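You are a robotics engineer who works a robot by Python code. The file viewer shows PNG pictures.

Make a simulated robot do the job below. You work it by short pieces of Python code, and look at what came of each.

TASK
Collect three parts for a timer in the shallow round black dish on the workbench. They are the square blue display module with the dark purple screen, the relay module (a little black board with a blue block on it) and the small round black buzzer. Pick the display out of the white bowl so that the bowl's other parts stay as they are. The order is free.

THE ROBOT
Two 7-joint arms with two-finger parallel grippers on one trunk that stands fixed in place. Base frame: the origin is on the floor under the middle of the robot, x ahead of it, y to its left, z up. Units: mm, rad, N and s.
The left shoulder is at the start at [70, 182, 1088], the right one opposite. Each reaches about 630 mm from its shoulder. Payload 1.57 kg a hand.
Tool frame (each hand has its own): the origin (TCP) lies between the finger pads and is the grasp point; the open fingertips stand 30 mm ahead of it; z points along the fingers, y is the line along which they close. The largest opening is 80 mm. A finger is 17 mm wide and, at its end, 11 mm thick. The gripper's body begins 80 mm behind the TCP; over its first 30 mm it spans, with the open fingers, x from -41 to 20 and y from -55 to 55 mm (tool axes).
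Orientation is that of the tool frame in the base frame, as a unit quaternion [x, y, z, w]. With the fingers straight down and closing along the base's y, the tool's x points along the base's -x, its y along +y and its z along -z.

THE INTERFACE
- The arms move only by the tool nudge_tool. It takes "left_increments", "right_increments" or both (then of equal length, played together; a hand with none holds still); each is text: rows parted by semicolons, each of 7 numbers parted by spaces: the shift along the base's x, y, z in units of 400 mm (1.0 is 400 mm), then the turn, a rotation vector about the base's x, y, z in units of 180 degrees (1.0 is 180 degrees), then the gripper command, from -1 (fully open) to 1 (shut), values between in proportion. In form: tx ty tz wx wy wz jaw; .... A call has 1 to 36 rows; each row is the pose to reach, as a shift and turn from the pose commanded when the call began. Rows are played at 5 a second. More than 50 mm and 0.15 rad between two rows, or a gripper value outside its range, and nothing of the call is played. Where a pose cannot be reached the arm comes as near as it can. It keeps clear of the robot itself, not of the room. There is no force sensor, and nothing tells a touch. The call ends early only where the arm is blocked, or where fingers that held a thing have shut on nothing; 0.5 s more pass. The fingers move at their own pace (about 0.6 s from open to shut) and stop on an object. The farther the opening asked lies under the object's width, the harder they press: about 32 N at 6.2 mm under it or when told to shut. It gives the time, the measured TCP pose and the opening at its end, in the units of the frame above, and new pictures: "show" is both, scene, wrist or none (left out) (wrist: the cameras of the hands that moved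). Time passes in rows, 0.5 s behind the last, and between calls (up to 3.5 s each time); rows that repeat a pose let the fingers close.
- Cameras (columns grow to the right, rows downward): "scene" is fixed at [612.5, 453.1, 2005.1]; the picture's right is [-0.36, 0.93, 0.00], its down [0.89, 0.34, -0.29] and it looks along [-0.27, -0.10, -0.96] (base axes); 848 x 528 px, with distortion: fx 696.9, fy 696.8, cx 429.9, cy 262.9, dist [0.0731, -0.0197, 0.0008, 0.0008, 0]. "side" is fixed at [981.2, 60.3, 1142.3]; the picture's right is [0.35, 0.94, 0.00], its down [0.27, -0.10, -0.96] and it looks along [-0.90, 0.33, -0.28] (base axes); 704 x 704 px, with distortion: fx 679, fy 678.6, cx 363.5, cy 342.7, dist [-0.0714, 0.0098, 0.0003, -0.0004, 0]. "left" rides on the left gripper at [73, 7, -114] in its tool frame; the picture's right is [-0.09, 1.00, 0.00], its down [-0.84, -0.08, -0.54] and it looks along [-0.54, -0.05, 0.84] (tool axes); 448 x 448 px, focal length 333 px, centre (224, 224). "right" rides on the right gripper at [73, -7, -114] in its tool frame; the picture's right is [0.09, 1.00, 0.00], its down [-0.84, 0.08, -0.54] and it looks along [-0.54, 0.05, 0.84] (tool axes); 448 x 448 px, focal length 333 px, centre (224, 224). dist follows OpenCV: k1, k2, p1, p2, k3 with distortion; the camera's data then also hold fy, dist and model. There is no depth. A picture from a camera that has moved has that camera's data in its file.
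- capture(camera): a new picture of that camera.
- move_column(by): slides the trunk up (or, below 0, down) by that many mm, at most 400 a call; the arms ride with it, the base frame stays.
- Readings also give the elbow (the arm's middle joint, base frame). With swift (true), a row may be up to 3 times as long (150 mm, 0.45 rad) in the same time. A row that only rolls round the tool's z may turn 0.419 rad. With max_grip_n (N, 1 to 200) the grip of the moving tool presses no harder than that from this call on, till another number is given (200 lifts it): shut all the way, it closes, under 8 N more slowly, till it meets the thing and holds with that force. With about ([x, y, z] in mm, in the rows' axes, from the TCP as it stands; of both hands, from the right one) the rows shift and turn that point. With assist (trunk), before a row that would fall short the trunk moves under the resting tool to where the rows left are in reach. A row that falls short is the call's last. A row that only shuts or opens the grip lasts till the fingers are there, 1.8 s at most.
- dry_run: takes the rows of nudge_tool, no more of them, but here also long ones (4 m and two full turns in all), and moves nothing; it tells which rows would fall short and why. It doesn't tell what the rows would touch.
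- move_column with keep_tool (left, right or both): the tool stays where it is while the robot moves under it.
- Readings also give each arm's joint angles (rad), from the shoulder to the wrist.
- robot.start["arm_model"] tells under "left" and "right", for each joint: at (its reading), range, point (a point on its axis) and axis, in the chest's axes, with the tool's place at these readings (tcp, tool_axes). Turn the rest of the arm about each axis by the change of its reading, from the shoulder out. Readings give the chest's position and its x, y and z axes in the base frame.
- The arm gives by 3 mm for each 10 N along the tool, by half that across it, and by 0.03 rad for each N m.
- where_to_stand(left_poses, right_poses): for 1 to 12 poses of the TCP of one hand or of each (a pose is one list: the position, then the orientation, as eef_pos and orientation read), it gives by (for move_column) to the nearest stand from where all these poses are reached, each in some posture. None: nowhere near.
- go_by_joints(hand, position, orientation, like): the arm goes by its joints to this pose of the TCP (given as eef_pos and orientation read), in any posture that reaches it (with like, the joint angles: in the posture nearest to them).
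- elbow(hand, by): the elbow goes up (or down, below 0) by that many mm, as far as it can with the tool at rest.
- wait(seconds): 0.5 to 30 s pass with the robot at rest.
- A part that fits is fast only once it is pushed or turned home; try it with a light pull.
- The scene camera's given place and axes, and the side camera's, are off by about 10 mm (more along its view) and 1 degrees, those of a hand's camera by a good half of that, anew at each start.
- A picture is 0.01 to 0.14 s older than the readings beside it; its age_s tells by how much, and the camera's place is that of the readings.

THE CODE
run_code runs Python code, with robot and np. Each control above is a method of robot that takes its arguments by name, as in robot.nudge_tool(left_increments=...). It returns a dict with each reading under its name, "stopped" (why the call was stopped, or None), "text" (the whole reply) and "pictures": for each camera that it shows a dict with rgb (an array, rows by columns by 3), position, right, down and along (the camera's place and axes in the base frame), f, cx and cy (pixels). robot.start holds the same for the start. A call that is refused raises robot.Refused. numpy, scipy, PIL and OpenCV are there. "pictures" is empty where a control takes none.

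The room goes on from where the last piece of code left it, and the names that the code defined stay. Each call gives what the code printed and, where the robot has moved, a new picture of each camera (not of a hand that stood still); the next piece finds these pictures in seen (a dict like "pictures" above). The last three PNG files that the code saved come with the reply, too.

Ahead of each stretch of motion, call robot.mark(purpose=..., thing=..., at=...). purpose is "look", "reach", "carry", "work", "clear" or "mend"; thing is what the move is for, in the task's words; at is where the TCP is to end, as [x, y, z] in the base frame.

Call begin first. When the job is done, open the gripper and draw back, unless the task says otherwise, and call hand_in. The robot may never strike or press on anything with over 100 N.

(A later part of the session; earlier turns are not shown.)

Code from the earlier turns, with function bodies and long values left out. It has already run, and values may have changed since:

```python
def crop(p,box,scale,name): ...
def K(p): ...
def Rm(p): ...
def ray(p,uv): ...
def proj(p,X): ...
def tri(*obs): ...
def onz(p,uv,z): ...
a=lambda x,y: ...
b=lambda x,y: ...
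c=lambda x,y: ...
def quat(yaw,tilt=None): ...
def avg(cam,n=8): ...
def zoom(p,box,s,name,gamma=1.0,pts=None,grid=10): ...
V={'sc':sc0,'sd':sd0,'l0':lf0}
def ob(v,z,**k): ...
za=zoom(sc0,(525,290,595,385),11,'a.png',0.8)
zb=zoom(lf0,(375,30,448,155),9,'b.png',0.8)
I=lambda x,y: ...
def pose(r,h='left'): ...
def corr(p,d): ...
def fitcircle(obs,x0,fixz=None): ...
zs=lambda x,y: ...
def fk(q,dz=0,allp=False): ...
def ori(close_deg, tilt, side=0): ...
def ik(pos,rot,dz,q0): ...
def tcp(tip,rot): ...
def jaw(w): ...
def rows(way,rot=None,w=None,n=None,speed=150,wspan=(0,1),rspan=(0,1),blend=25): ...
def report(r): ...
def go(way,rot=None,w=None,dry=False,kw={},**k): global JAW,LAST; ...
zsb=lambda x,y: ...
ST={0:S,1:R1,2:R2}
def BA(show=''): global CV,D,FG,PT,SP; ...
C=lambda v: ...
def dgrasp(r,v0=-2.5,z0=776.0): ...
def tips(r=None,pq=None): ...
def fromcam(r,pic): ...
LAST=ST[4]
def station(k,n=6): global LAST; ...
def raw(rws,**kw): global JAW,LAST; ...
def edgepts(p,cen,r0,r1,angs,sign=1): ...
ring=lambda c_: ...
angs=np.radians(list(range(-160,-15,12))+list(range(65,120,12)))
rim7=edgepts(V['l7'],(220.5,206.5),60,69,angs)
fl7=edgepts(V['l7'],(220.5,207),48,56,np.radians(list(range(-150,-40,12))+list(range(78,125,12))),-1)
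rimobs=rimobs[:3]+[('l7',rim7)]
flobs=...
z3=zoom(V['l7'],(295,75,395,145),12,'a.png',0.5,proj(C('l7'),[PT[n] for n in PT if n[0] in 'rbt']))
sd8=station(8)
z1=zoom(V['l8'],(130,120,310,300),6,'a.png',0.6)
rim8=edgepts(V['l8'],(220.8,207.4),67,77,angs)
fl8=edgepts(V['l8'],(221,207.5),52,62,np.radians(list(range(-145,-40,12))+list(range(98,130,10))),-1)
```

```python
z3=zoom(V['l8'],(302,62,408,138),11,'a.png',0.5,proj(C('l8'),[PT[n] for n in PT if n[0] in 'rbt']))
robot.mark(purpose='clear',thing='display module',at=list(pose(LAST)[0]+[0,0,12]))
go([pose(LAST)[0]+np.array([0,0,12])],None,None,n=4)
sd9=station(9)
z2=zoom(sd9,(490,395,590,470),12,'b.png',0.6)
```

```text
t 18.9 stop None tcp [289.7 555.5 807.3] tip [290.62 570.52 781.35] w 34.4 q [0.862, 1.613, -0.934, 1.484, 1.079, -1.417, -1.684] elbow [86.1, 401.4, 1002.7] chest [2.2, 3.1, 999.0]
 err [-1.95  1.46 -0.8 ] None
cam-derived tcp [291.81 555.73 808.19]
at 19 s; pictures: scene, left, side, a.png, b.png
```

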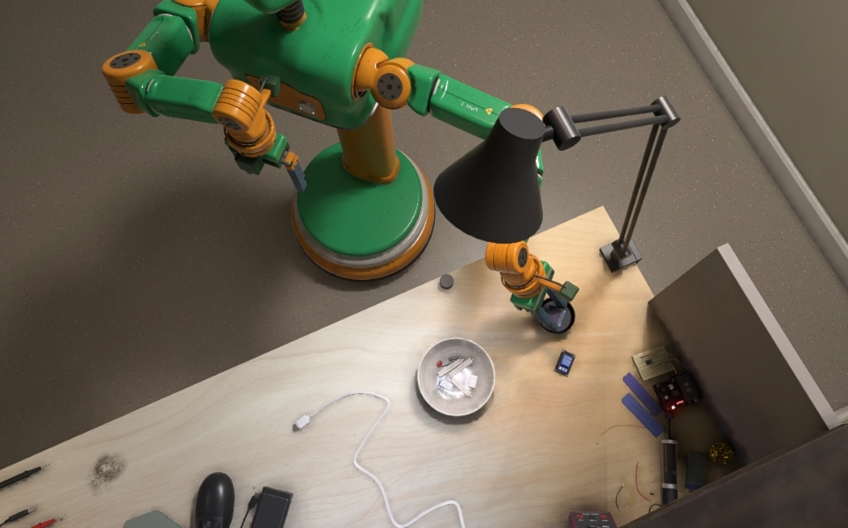

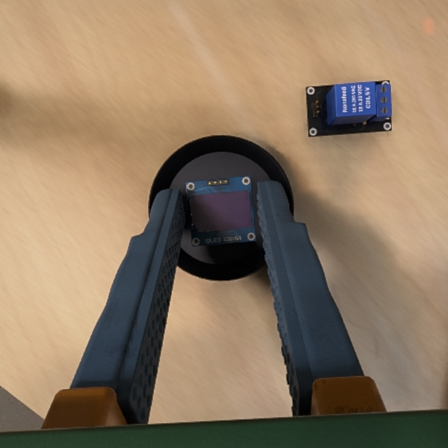

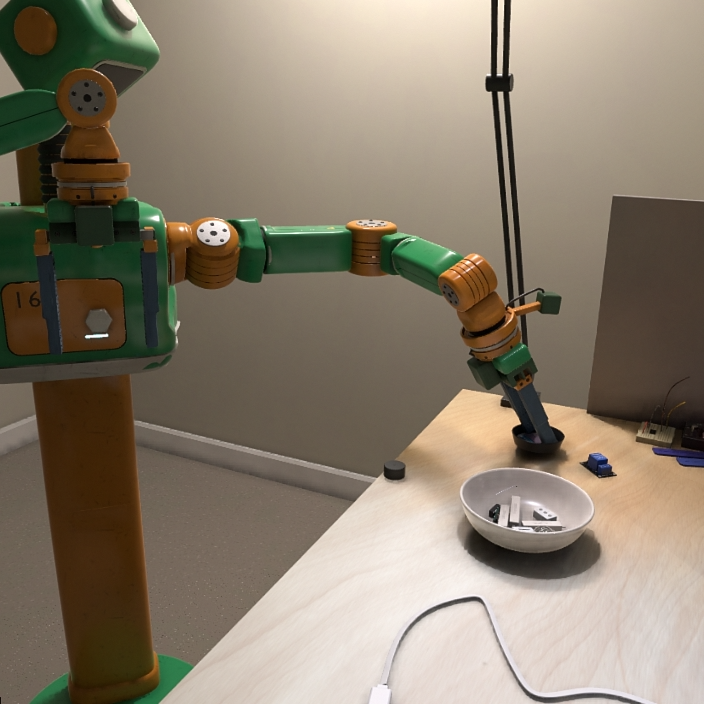

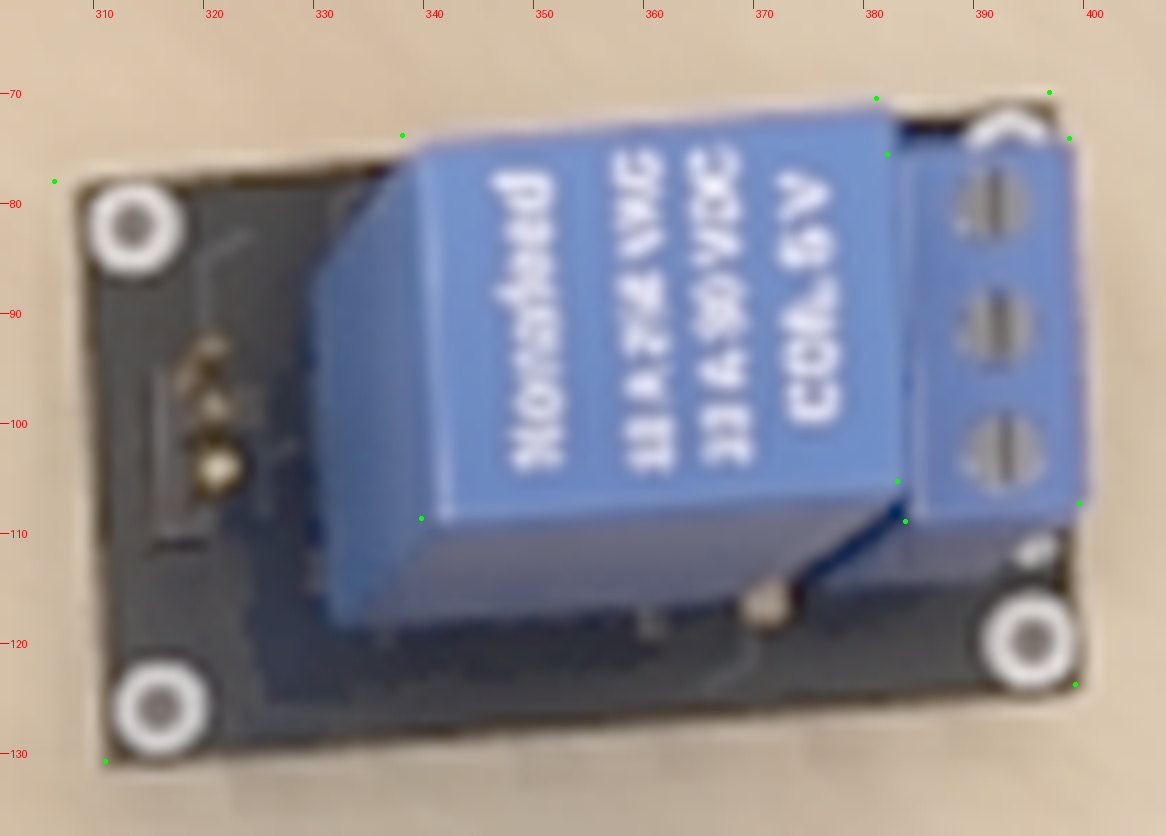

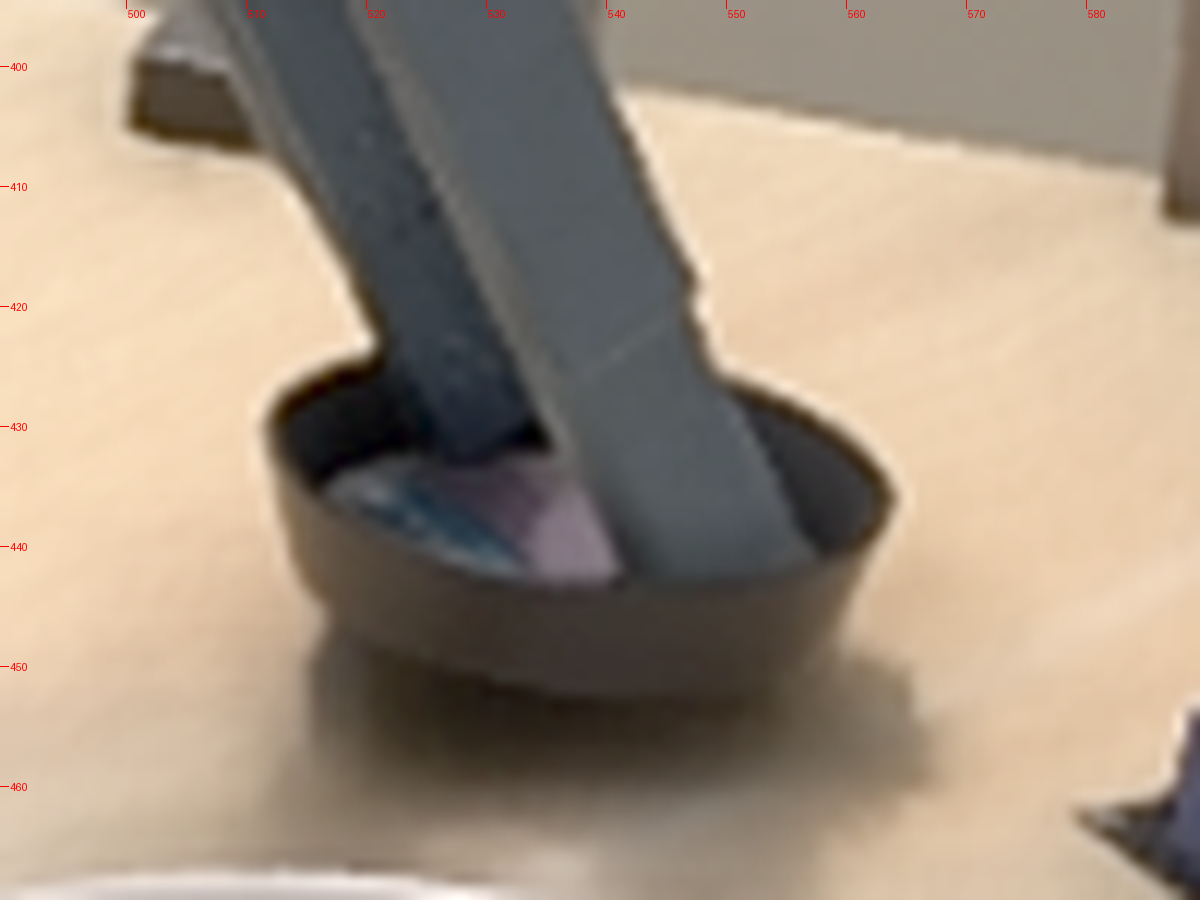

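```python
ob('l8',z3,rA=(104,767),rB=(1083,692),rC=(1056,102),rD=(76,184),bA=(440,524),bB=(908,490),bC=(893,105),bD=(420,146),tA=(920,524),tB=(1088,510),tC=(1072,143))
robot.mark(purpose='mend',thing='black dish',at=list(pose(LAST)[0]+[0,0,-11.6]))
go([pose(LAST)[0]+np.array([0,0,-11.6])],None,None,n=4)
raw([(0,0,0,jaw(31.9))])
robot.mark(purpose='clear',thing='display module',at=list(pose(LAST)[0]+[0,0,10]))
go([pose(LAST)[0]+np.array([0,0,10])],None,None,n=4)
sd10=station(10)
z2=zoom(sd10,(490,395,590,470),12,'b.png',0.6)
```

```text
t 20.0 stop None tcp [291.1 554.1 796.7] tip [292.06 569.15 770.77] w 34.3 q [0.838, 1.611, -0.958, 1.489, 1.077, -1.379, -1.655] elbow [86.3, 402.1, 1002.0] chest [2.1, 3.1, 999.0]
 err [-0.71 -1.63  0.11] None
t 20.6 stop None tcp [289.6 555.6 794.4] tip [290.48 570.59 768.43] w 32.0 q [0.838, 1.607, -0.958, 1.48, 1.077, -1.377, -1.658] elbow [86.3, 402.1, 1002.0] chest [2.1, 2.9, 999.0]
t 21.9 stop None tcp [292.  554.5 805.1] tip [292.88 569.49 779.13] w 31.9 q [0.857, 1.611, -0.932, 1.485, 1.077, -1.419, -1.681] elbow [83.8, 400.3, 1001.0] chest [2.1, 3.0, 999.0]
 err [ 2.4 -1.1  0.7] None
cam-derived tcp [290.95 553.63 806.8 ]
at 22 s; pictures: scene, side, b.png
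```

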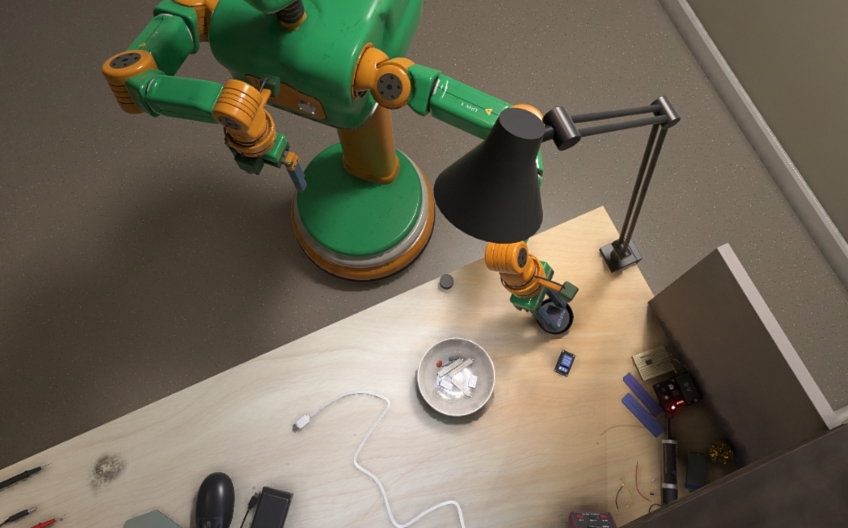

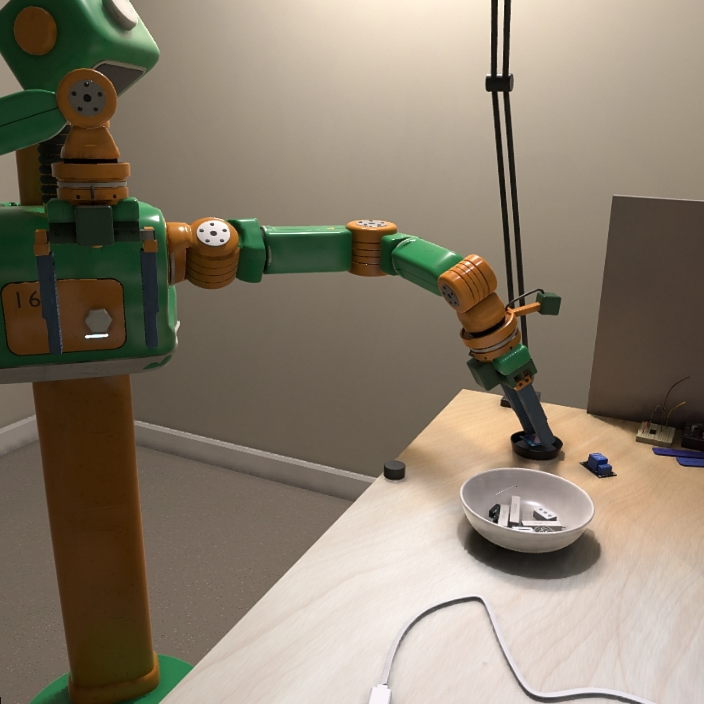

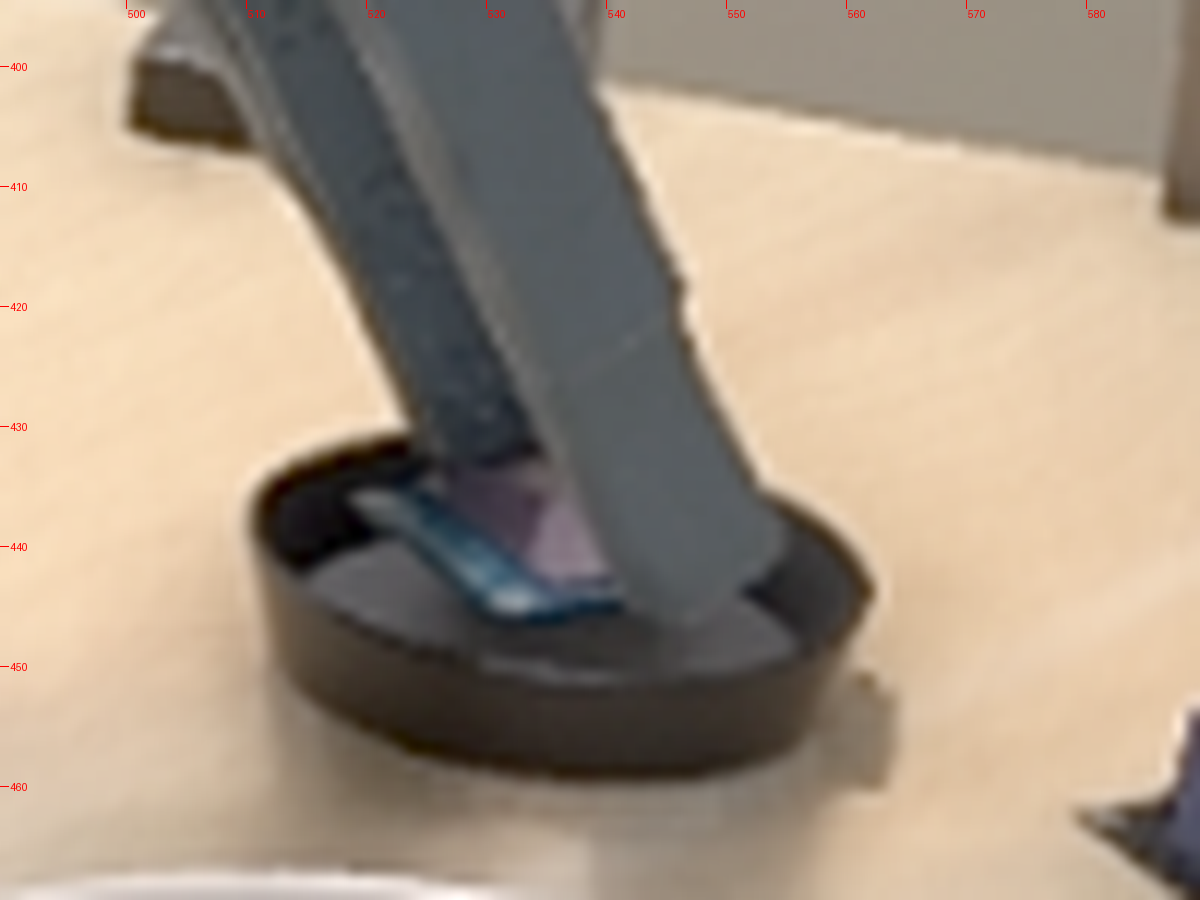

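```python
robot.mark(purpose='mend',thing='display module',at=list(pose(LAST)[0]+[0,0,-6.2]))
go([pose(LAST)[0]+np.array([0,0,-6.2])],None,None,n=3)
raw([(0,0,0,jaw(35))])
sd11=station(11)
z1=zoom(V['l11'],(130,120,310,300),6,'a.png',0.6)
z2=zoom(sd11,(490,395,590,470),12,'b.png',0.6)
BA('rbt')
```

```text
t 22.7 stop None tcp [290.  554.4 799.8] tip [290.88 569.46 773.87] w 31.9 q [0.845, 1.611, -0.942, 1.487, 1.077, -1.398, -1.667] elbow [83.8, 400.3, 1001.0] chest [2.2, 3.0, 999.0]
 err [-0.95  0.77 -0.8 ] None
t 23.3 stop None tcp [290.2 554.2 799.4] tip [291.08 569.19 773.43] w 34.7 q [0.845, 1.606, -0.942, 1.484, 1.075, -1.4, -1.667] elbow [87.1, 401.2, 1002.0] chest [2.0, 2.9, 999.0]
cam-derived tcp [289.71 552.75 801.12]
sd rms 0.15 []
sc rms 0.32 [('sB', array([-0.7, -1.2]))]
l0 rms 0.18 []
r0 rms 0.01 []
l1 rms 0.15 []
l2 rms 0.15 []
l3 rms 0.14 []
l4 rms 0.11 []
l7 rms 0.12 []
l8 rms 0.14 []
tool 4 l4 -1 -1 [-0.43  1.32]
scene [ 0.11  2.11 -8.74 -9.75 -3.74  5.73]
side [ -1.5    0.14   9.91   2.11   4.85 -24.3 ]
left [ 1.52 -4.72  3.22  2.39  2.95  0.78]
right [-0.94  0.04  0.46  0.04 -2.91  0.72]
finger [-0.06  0.96]
[[ 0.36  0.66 -0.39  1.25  0.01 -1.09]
 [-0.39 -0.54  0.42 -0.69 -0.11  0.5 ]
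 [ 0.21 -0.2  -0.33 -0.4   0.93 -0.22]
 [ 0.38  0.72  0.28  0.57 -0.3   0.63]
 [-1.07 -0.48 -0.11 -0.11  0.42 -0.29]
 [-0.    0.    0.   -0.   -0.   -0.  ]
 [-0.    0.   -0.    0.    0.   -0.  ]
 [ 0.77 -0.38  0.39 -0.05 -0.97 -0.  ]
 [-0.49  0.38 -0.26 -0.07  0.12  0.57]
 [ 0.    0.   -0.   -0.    0.    0.  ]
 [-0.    0.   -0.    0.   -0.    0.  ]
 [-0.    0.   -0.   -0.   -0.   -0.  ]]
bA [351.21 602.05 776.02]
bB [369.72 600.6  776.23]
bC [370.76 615.71 776.3 ]
bD [352.25 617.14 775.92]
buz [298.24 359.89 773.29]
r1a [417.26 448.66 780.27]
r1b [422.38 456.09 779.44]
r1c [456.38 421.76 776.22]
r1d [461.47 429.3  775.64]
r2a [423.33 430.88 774.79]
r2b [429.05 438.25 775.68]
r2c [462.39 403.41 777.59]
r2d [467.72 410.6  779.13]
r3a [473.26 470.46 775.55]
r3b [481.68 466.95 775.68]
r3c [467.12 430.21 775.12]
r3d [458.77 433.68 775.43]
rA [340.87 597.44 760.26]
rB [383.47 594.55 760.46]
rC [385.16 620.16 760.54]
rD [342.58 622.95 760.36]
red [445.   400.51 769.31]
tA [372.41 600.43 770.72]
tB [379.5  600.03 770.53]
tC [380.51 615.02 770.55]
tD [373.36 615.34 770.65]
at 23 s; pictures: scene, left, side, a.png, b.png
```

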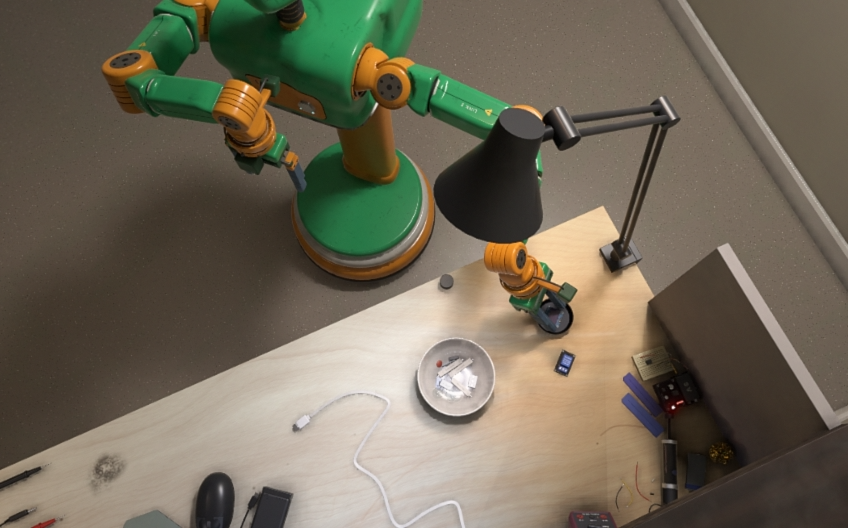

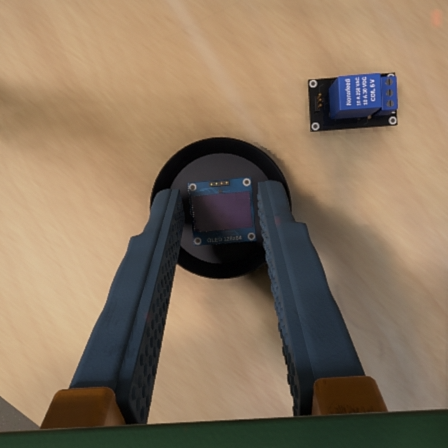

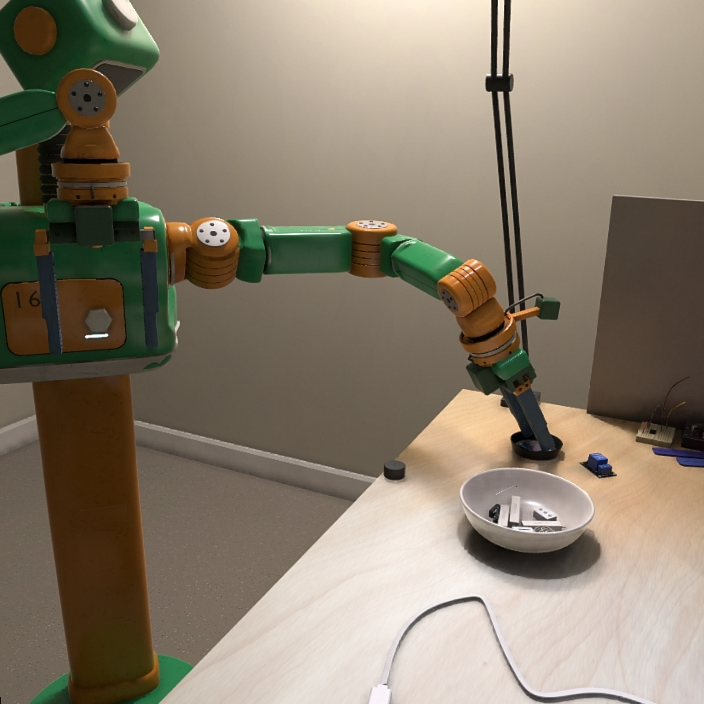

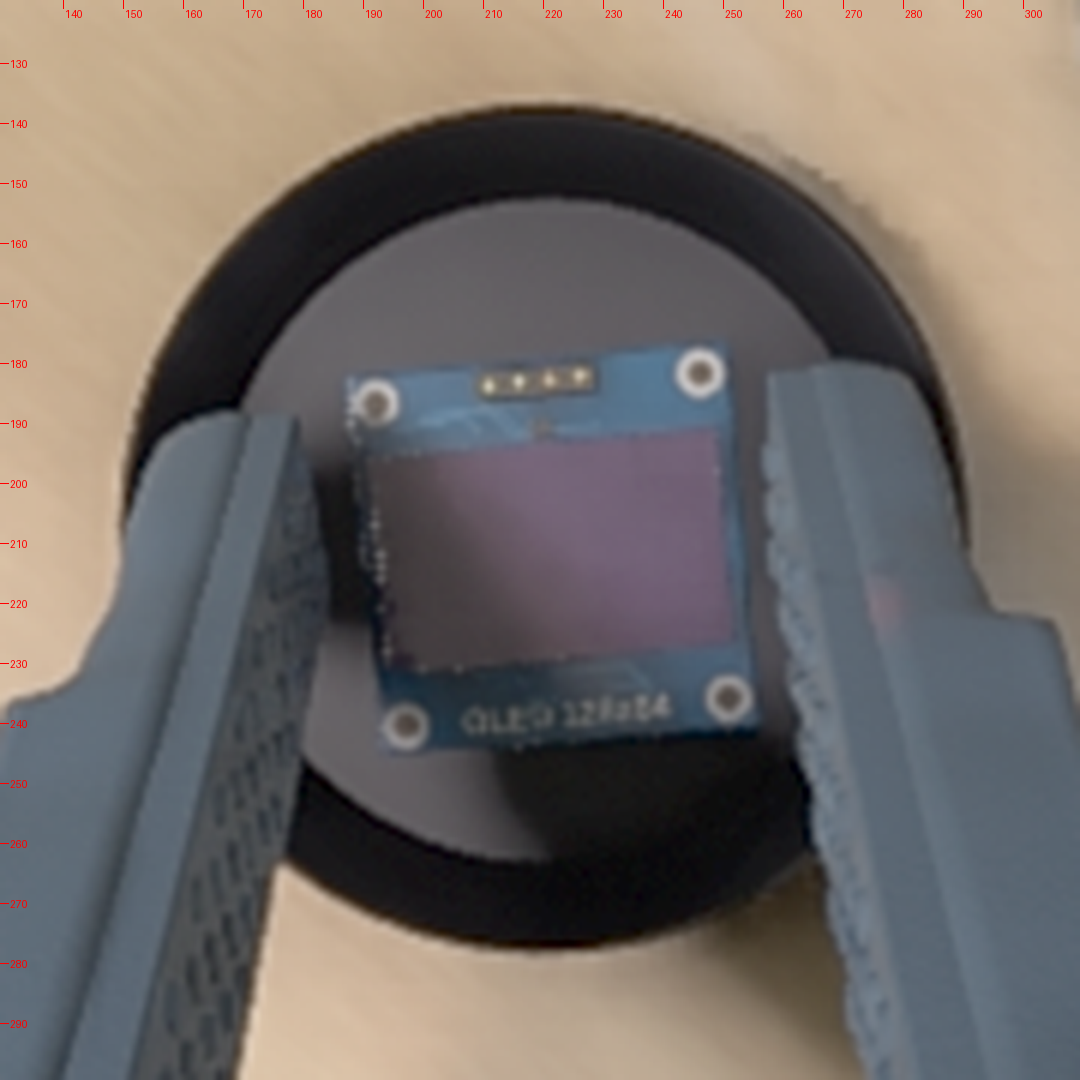

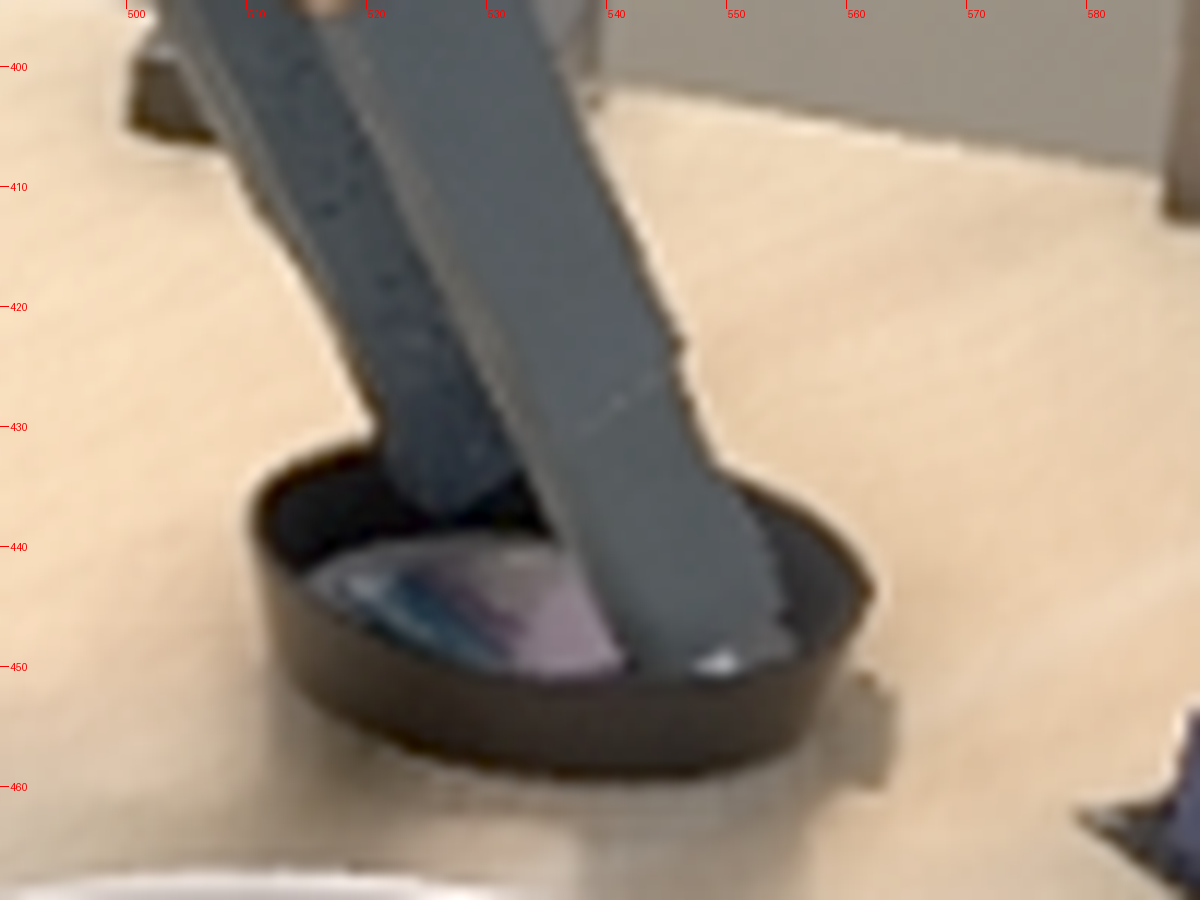

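```python
print('pin',tri((C('l8'),z3(218,468)),(C('l2'),(100+252/13-.5,340/13-.5))))
bc=np.mean([PT[k] for k in ('bA','bB','bC','bD')],0);rc=np.mean([PT[k] for k in ('rA','rB','rC','rD')],0);print(bc,rc)
rim11=edgepts(V['l11'],(220.5,207.3),66,76,angs)
print(fitcircle([('l11',rim11)],[290,564,774,33],773.2),tips())
rR=ori(-4.1,36,0);axR=rR.apply([0,0,1])
gR=np.array([bc[0],bc[1]-1,772.0])-rR.apply([-8,0,30]);print(gR,np.linalg.norm(gR-210*axR-[72.5,182,998.5]))
LAST=dict(LAST);LAST['left_eef_pos']=[290.4,554.0,800.0]
p=pose(LAST)[0]
go([p+[0,0,38],gR-axR*40,gR],rR,25,dry=True,n=14,wspan=(.25,.7),rspan=(.2,.8))
```

```text
pin (array([344.9, 607.5, 768.3]), [0.1, 0.1])
[360.99 608.88 776.12] [363.02 608.77 760.4 ]
(array([289.79, 564.03, 772.05,  34.06]), np.float64(0.16)) [[272.85 561.79 771.13]
 [307.5  559.93 771.17]
 [273.59 575.61 779.16]
 [308.24 573.75 779.19]]
[360.19 596.74 800.97] 404.4401550647164
every row is in reach
at 23 s; pictures: scene, side
```

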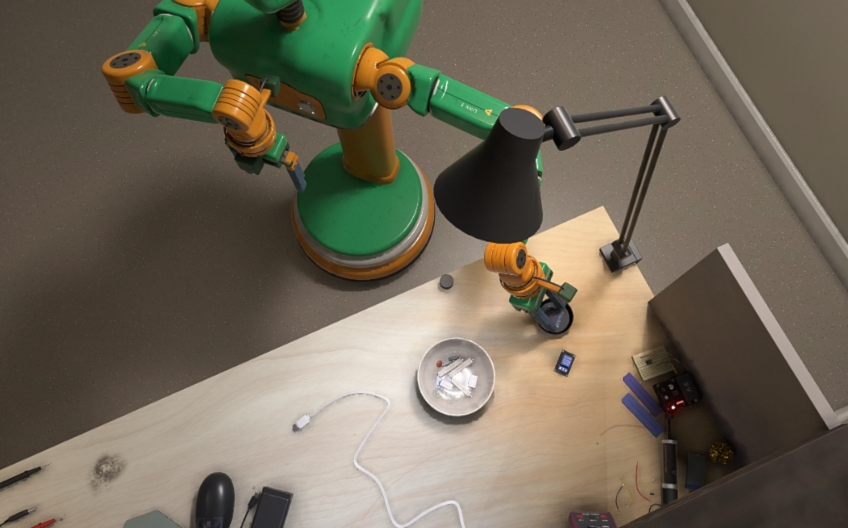

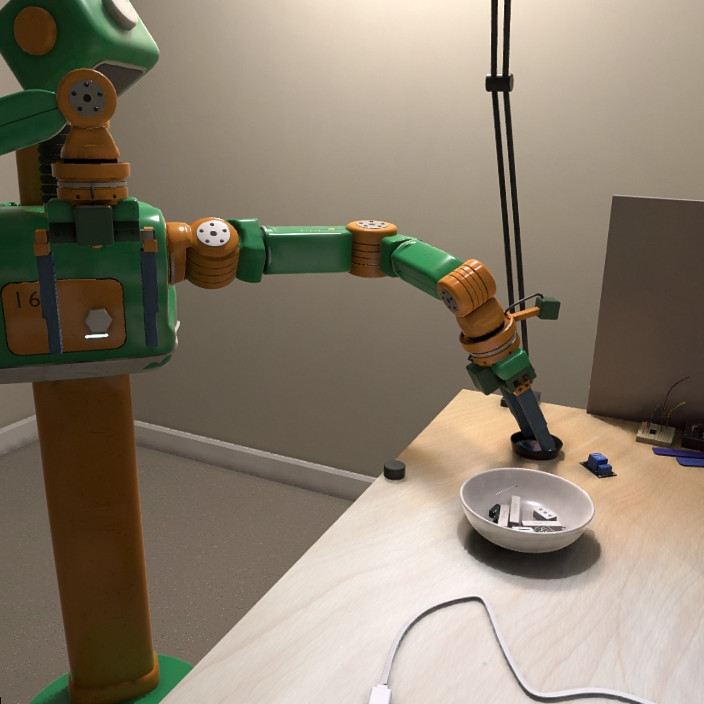

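```python
robot.mark(purpose='reach',thing='relay module',at=list(gR))
go([p+[0,0,38],gR-axR*40,gR-axR*11],rR,25,n=12,wspan=(.04,.6),rspan=(.2,.8))
RD=np.array(LAST['left_eef_pos'])
sd12=station(12)
z1=zoom(V['l12'],(150,140,290,260),8,'a.png',0.6,proj(C('l12'),[PT[n] for n in PT if n[0] in 'rbt']))
z2=zoom(sd12,(560,420,630,485),15,'b.png',0.6,proj(C('sd'),tips()))
```

```text
t 26.6 stop None tcp [360.3 589.9 810.6] tip [361.72 607.45 786.31] w 25.7 q [1.141, 1.178, -0.916, 0.897, 0.712, -1.405, -1.965] elbow [166.4, 377.3, 969.2] chest [2.4, 2.9, 998.4]
 err [ 0.58 -0.39  0.73] [-0.09 -0.36 -0.02]
cam-derived tcp [358.6  591.08 810.86]
at 27 s; pictures: scene, left, side, a.png, b.png
```

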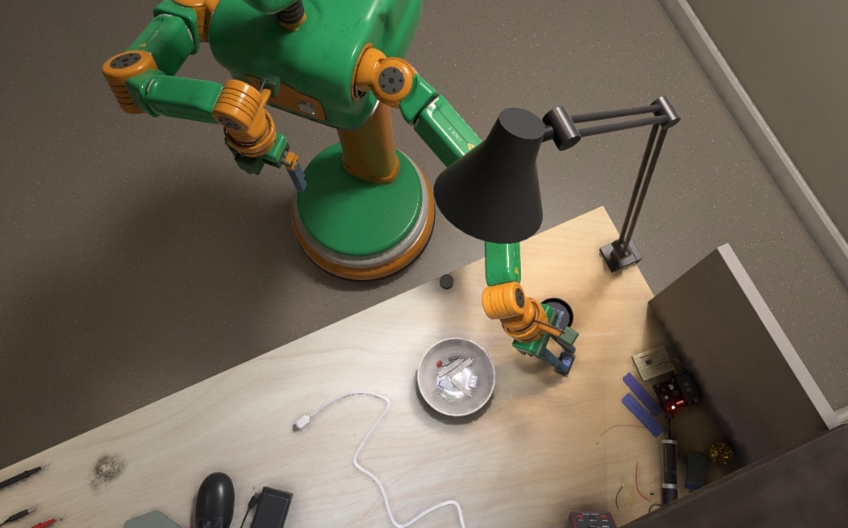

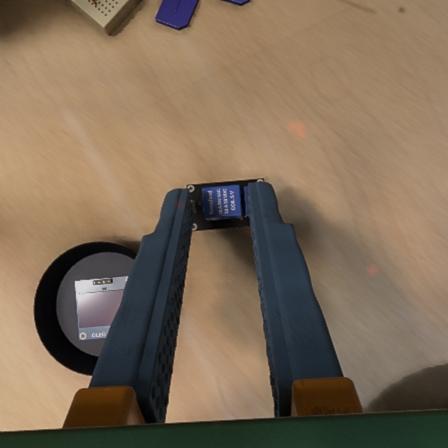

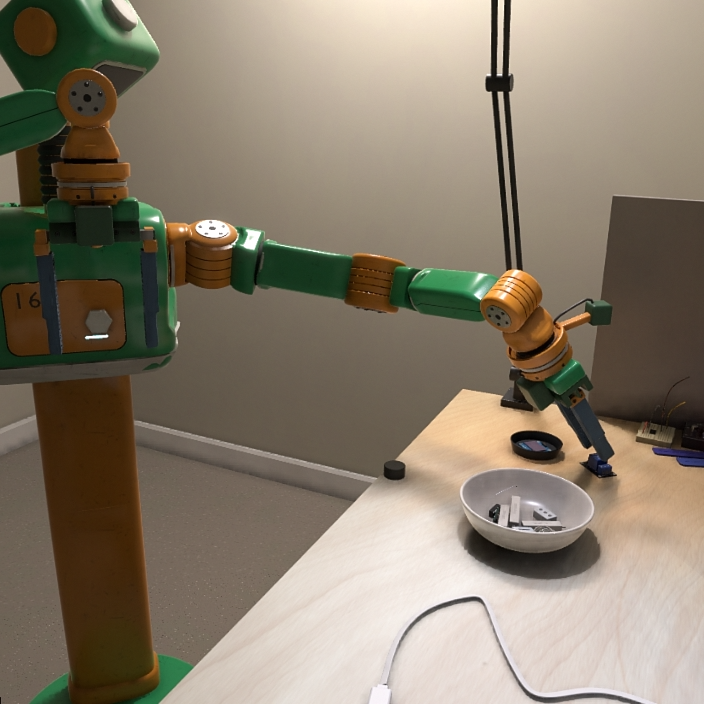

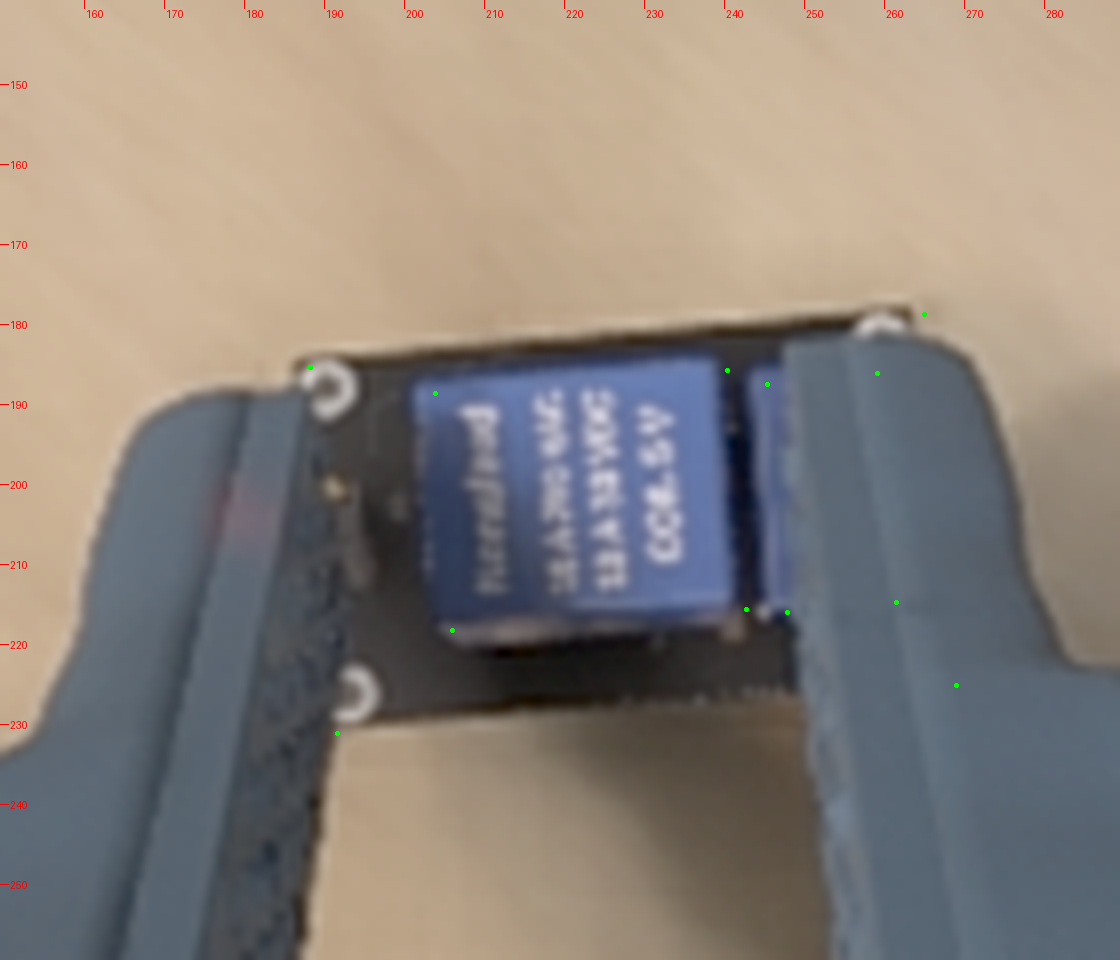

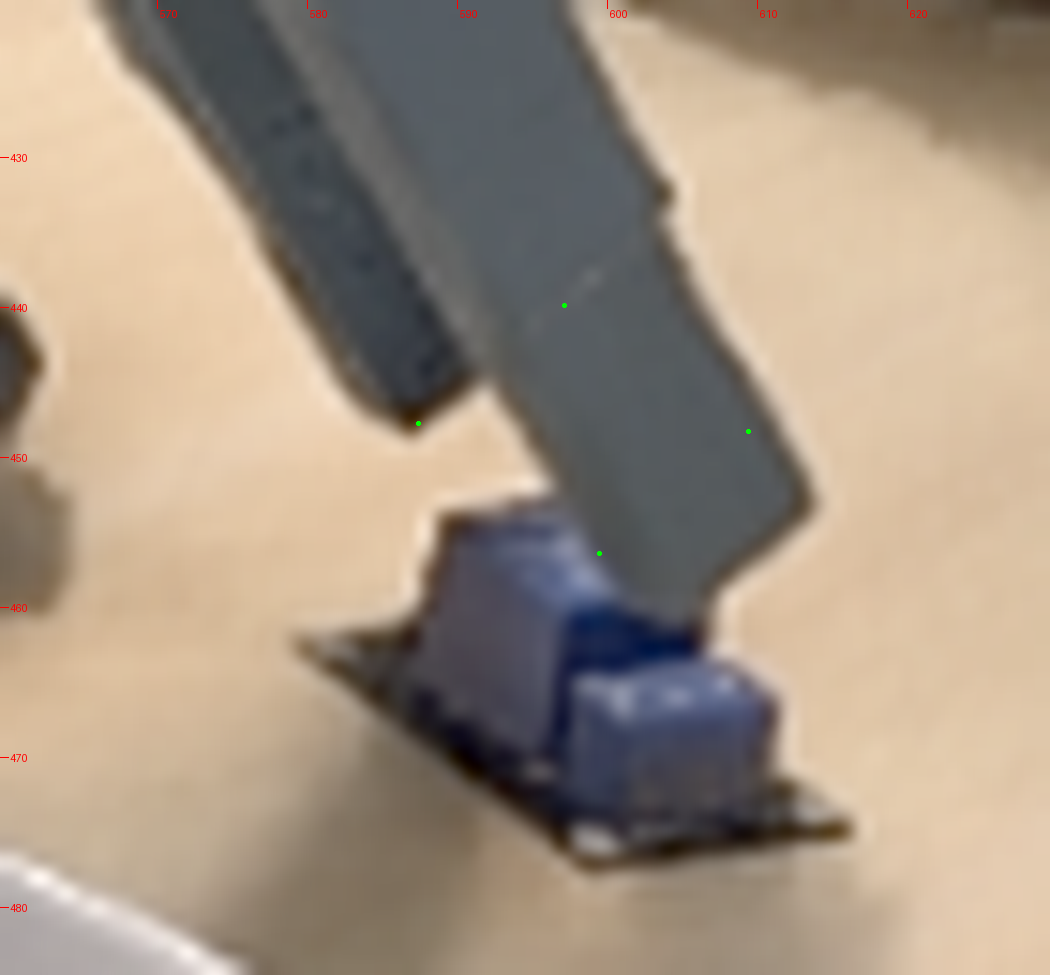

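```python
LAST=dict(LAST);LAST['left_eef_pos']=[359.65,590.4,810.45]
go([gR],None,None,n=4)
raw([(0,0,0,1)],max_grip_n=12)
sd13=station(13,3)
z2=zoom(sd13,(560,420,630,485),12,'c.png',0.6,proj(C('sd'),tips()))
if 16<LAST['left_grip_width']<20:
    LAST=dict(LAST);LAST['left_eef_pos']=gR
    DC=np.array([290.3,564.9])
    tgt=gR+np.array([DC[0]+0.45,DC[1]+6.2,0])-[rc[0],rc[1],0]+[0,0,19]
    robot.mark(purpose='carry',thing='relay module',at=list(tgt-[0,0,11]))
    go([gR+[0,0,36],tgt+[0,0,17],tgt],None,None,n=11,blend=18)
    RD=np.array(LAST['left_eef_pos']);print(tgt)
    sd14=station(14)
    z1=zoom(V['l14'],(130,130,310,310),6,'a.png',0.55)
    z2=zoom(sd14,(490,395,590,470),12,'b.png',0.6)
```

```text
t 27.7 stop None tcp [359.4 596.5 801.3] tip [360.82 614.05 777.01] w 25.7 q [1.133, 1.155, -0.916, 0.827, 0.709, -1.354, -1.986] elbow [170.6, 375.6, 963.7] chest [2.1, 2.6, 998.4]
 err [-0.79 -0.24  0.33] None
t 29.3 stop None tcp [359.5 596.5 801.4] tip [360.92 614.05 777.11] w 18.0 q [1.134, 1.154, -0.916, 0.826, 0.707, -1.353, -1.986] elbow [175.3, 372.7, 965.4] chest [1.9, 2.4, 998.4]
cam-derived tcp [359.16 596.01 800.28]
t 31.8 stop stopped in row 9 (left hand): the held thing left the tool; the commanded pose is now the measured one tcp [293.7 562.4 836.1] tip [295.04 580.   811.84] w 1.0 q [0.934, 1.63, -0.932, 1.553, 0.979, -1.489, -1.676] elbow [84.8, 396.5, 1004.9] chest [0.7, 3.2, 997.9]
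 err [ 5.78  3.33 16.13] None
[287.92 559.07 819.97]
cam-derived tcp [292.64 562.14 835.59]
at 32 s; pictures: scene, left, side, c.png, a.png, b.png
```

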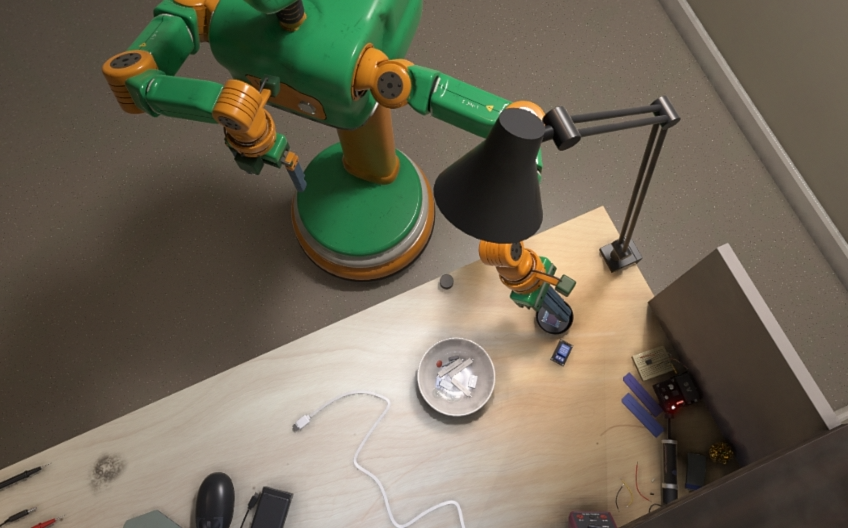

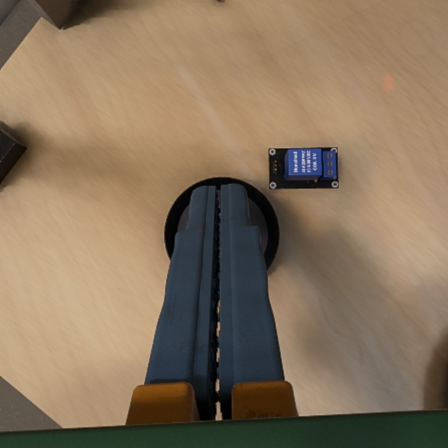

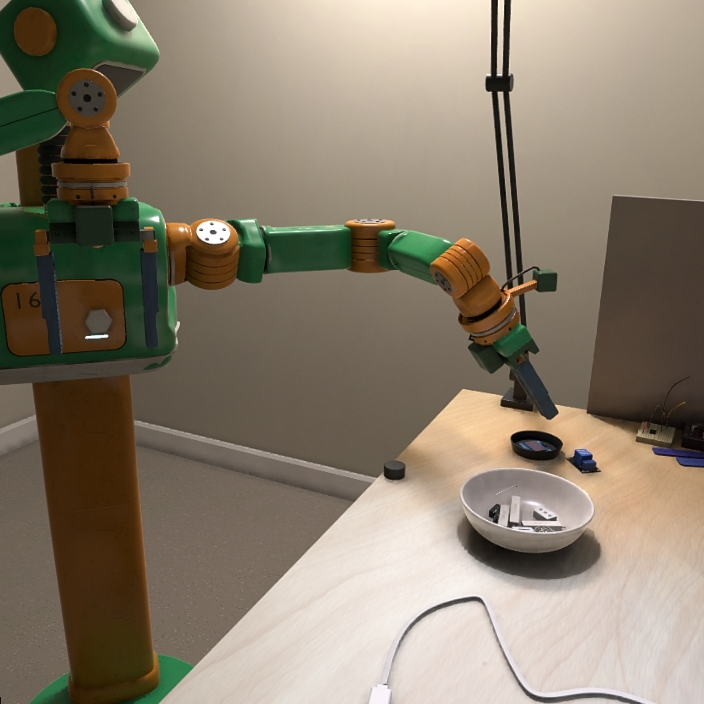

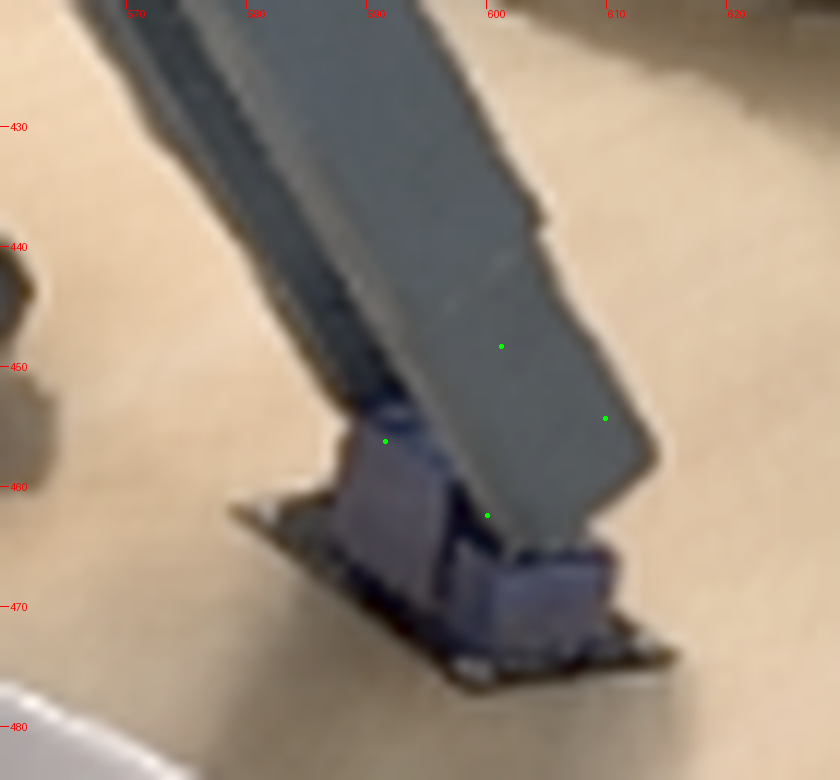

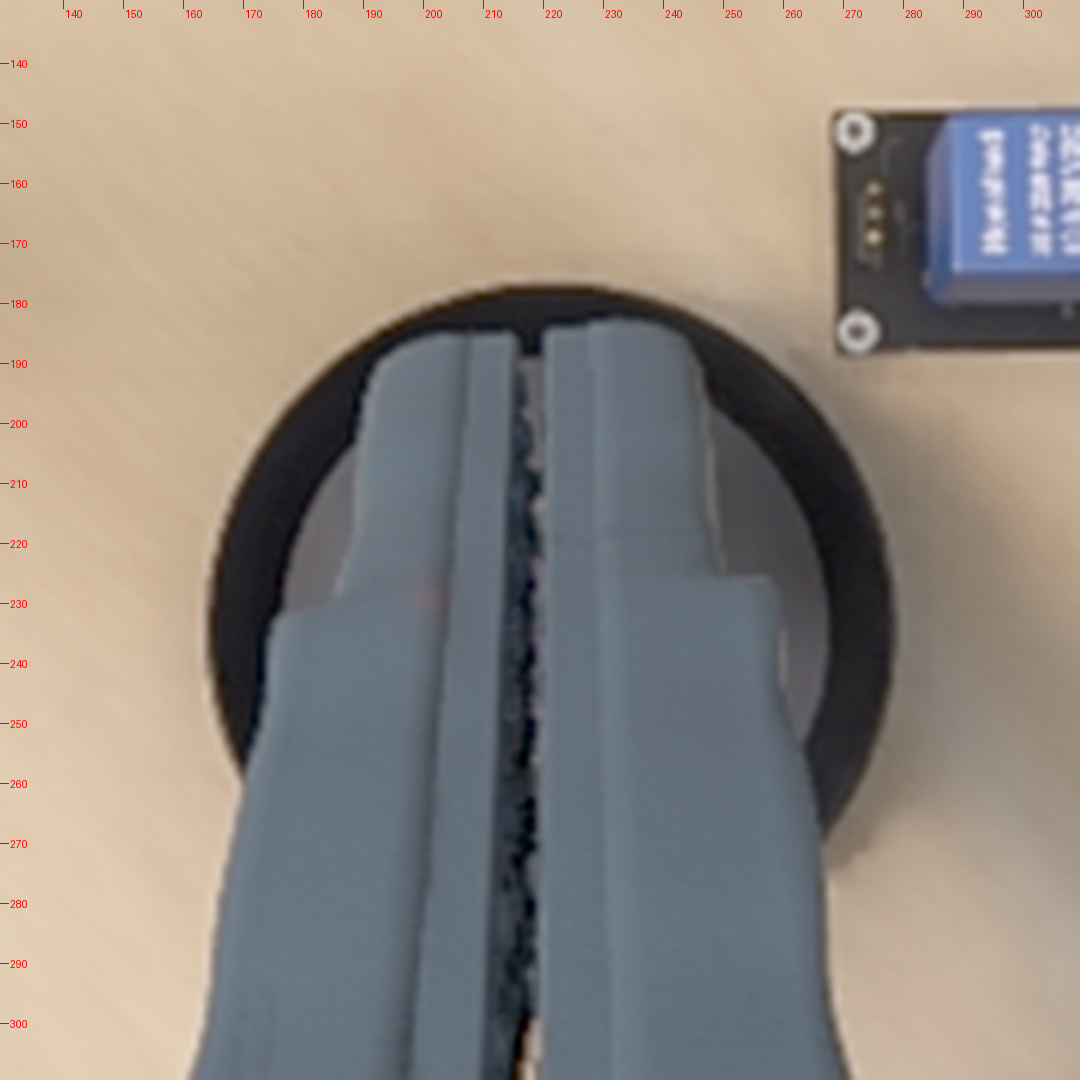

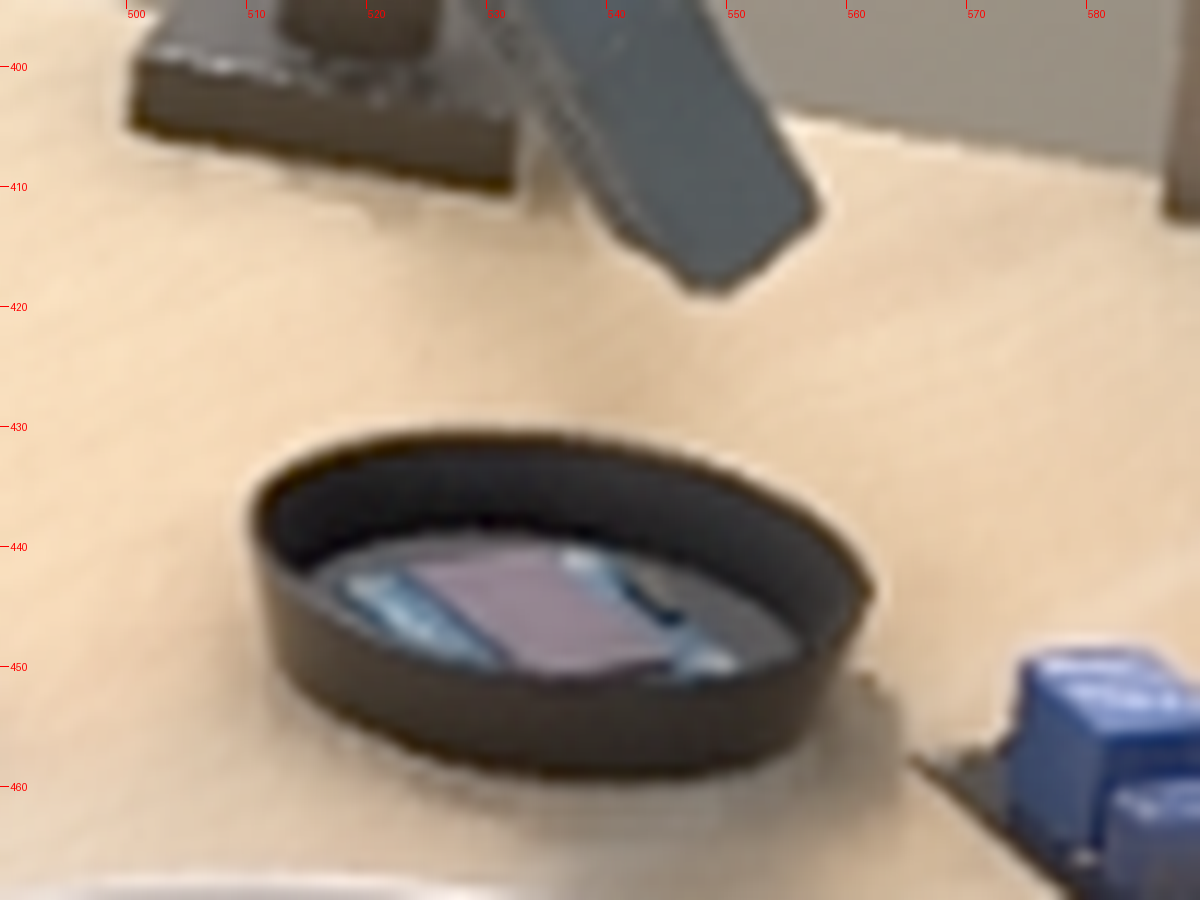

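```python
z0=zoom(V['l13'],(170,165,275,245),11,'a.png',0.55)
z3=zoom(V['l14'],(260,138,350,198),13,'b.png',0.5)
z4=zoom(sd14,(555,440,610,480),20,'c.png',0.55)
```

```text
at 32 s; pictures: a.png, b.png, c.png
```

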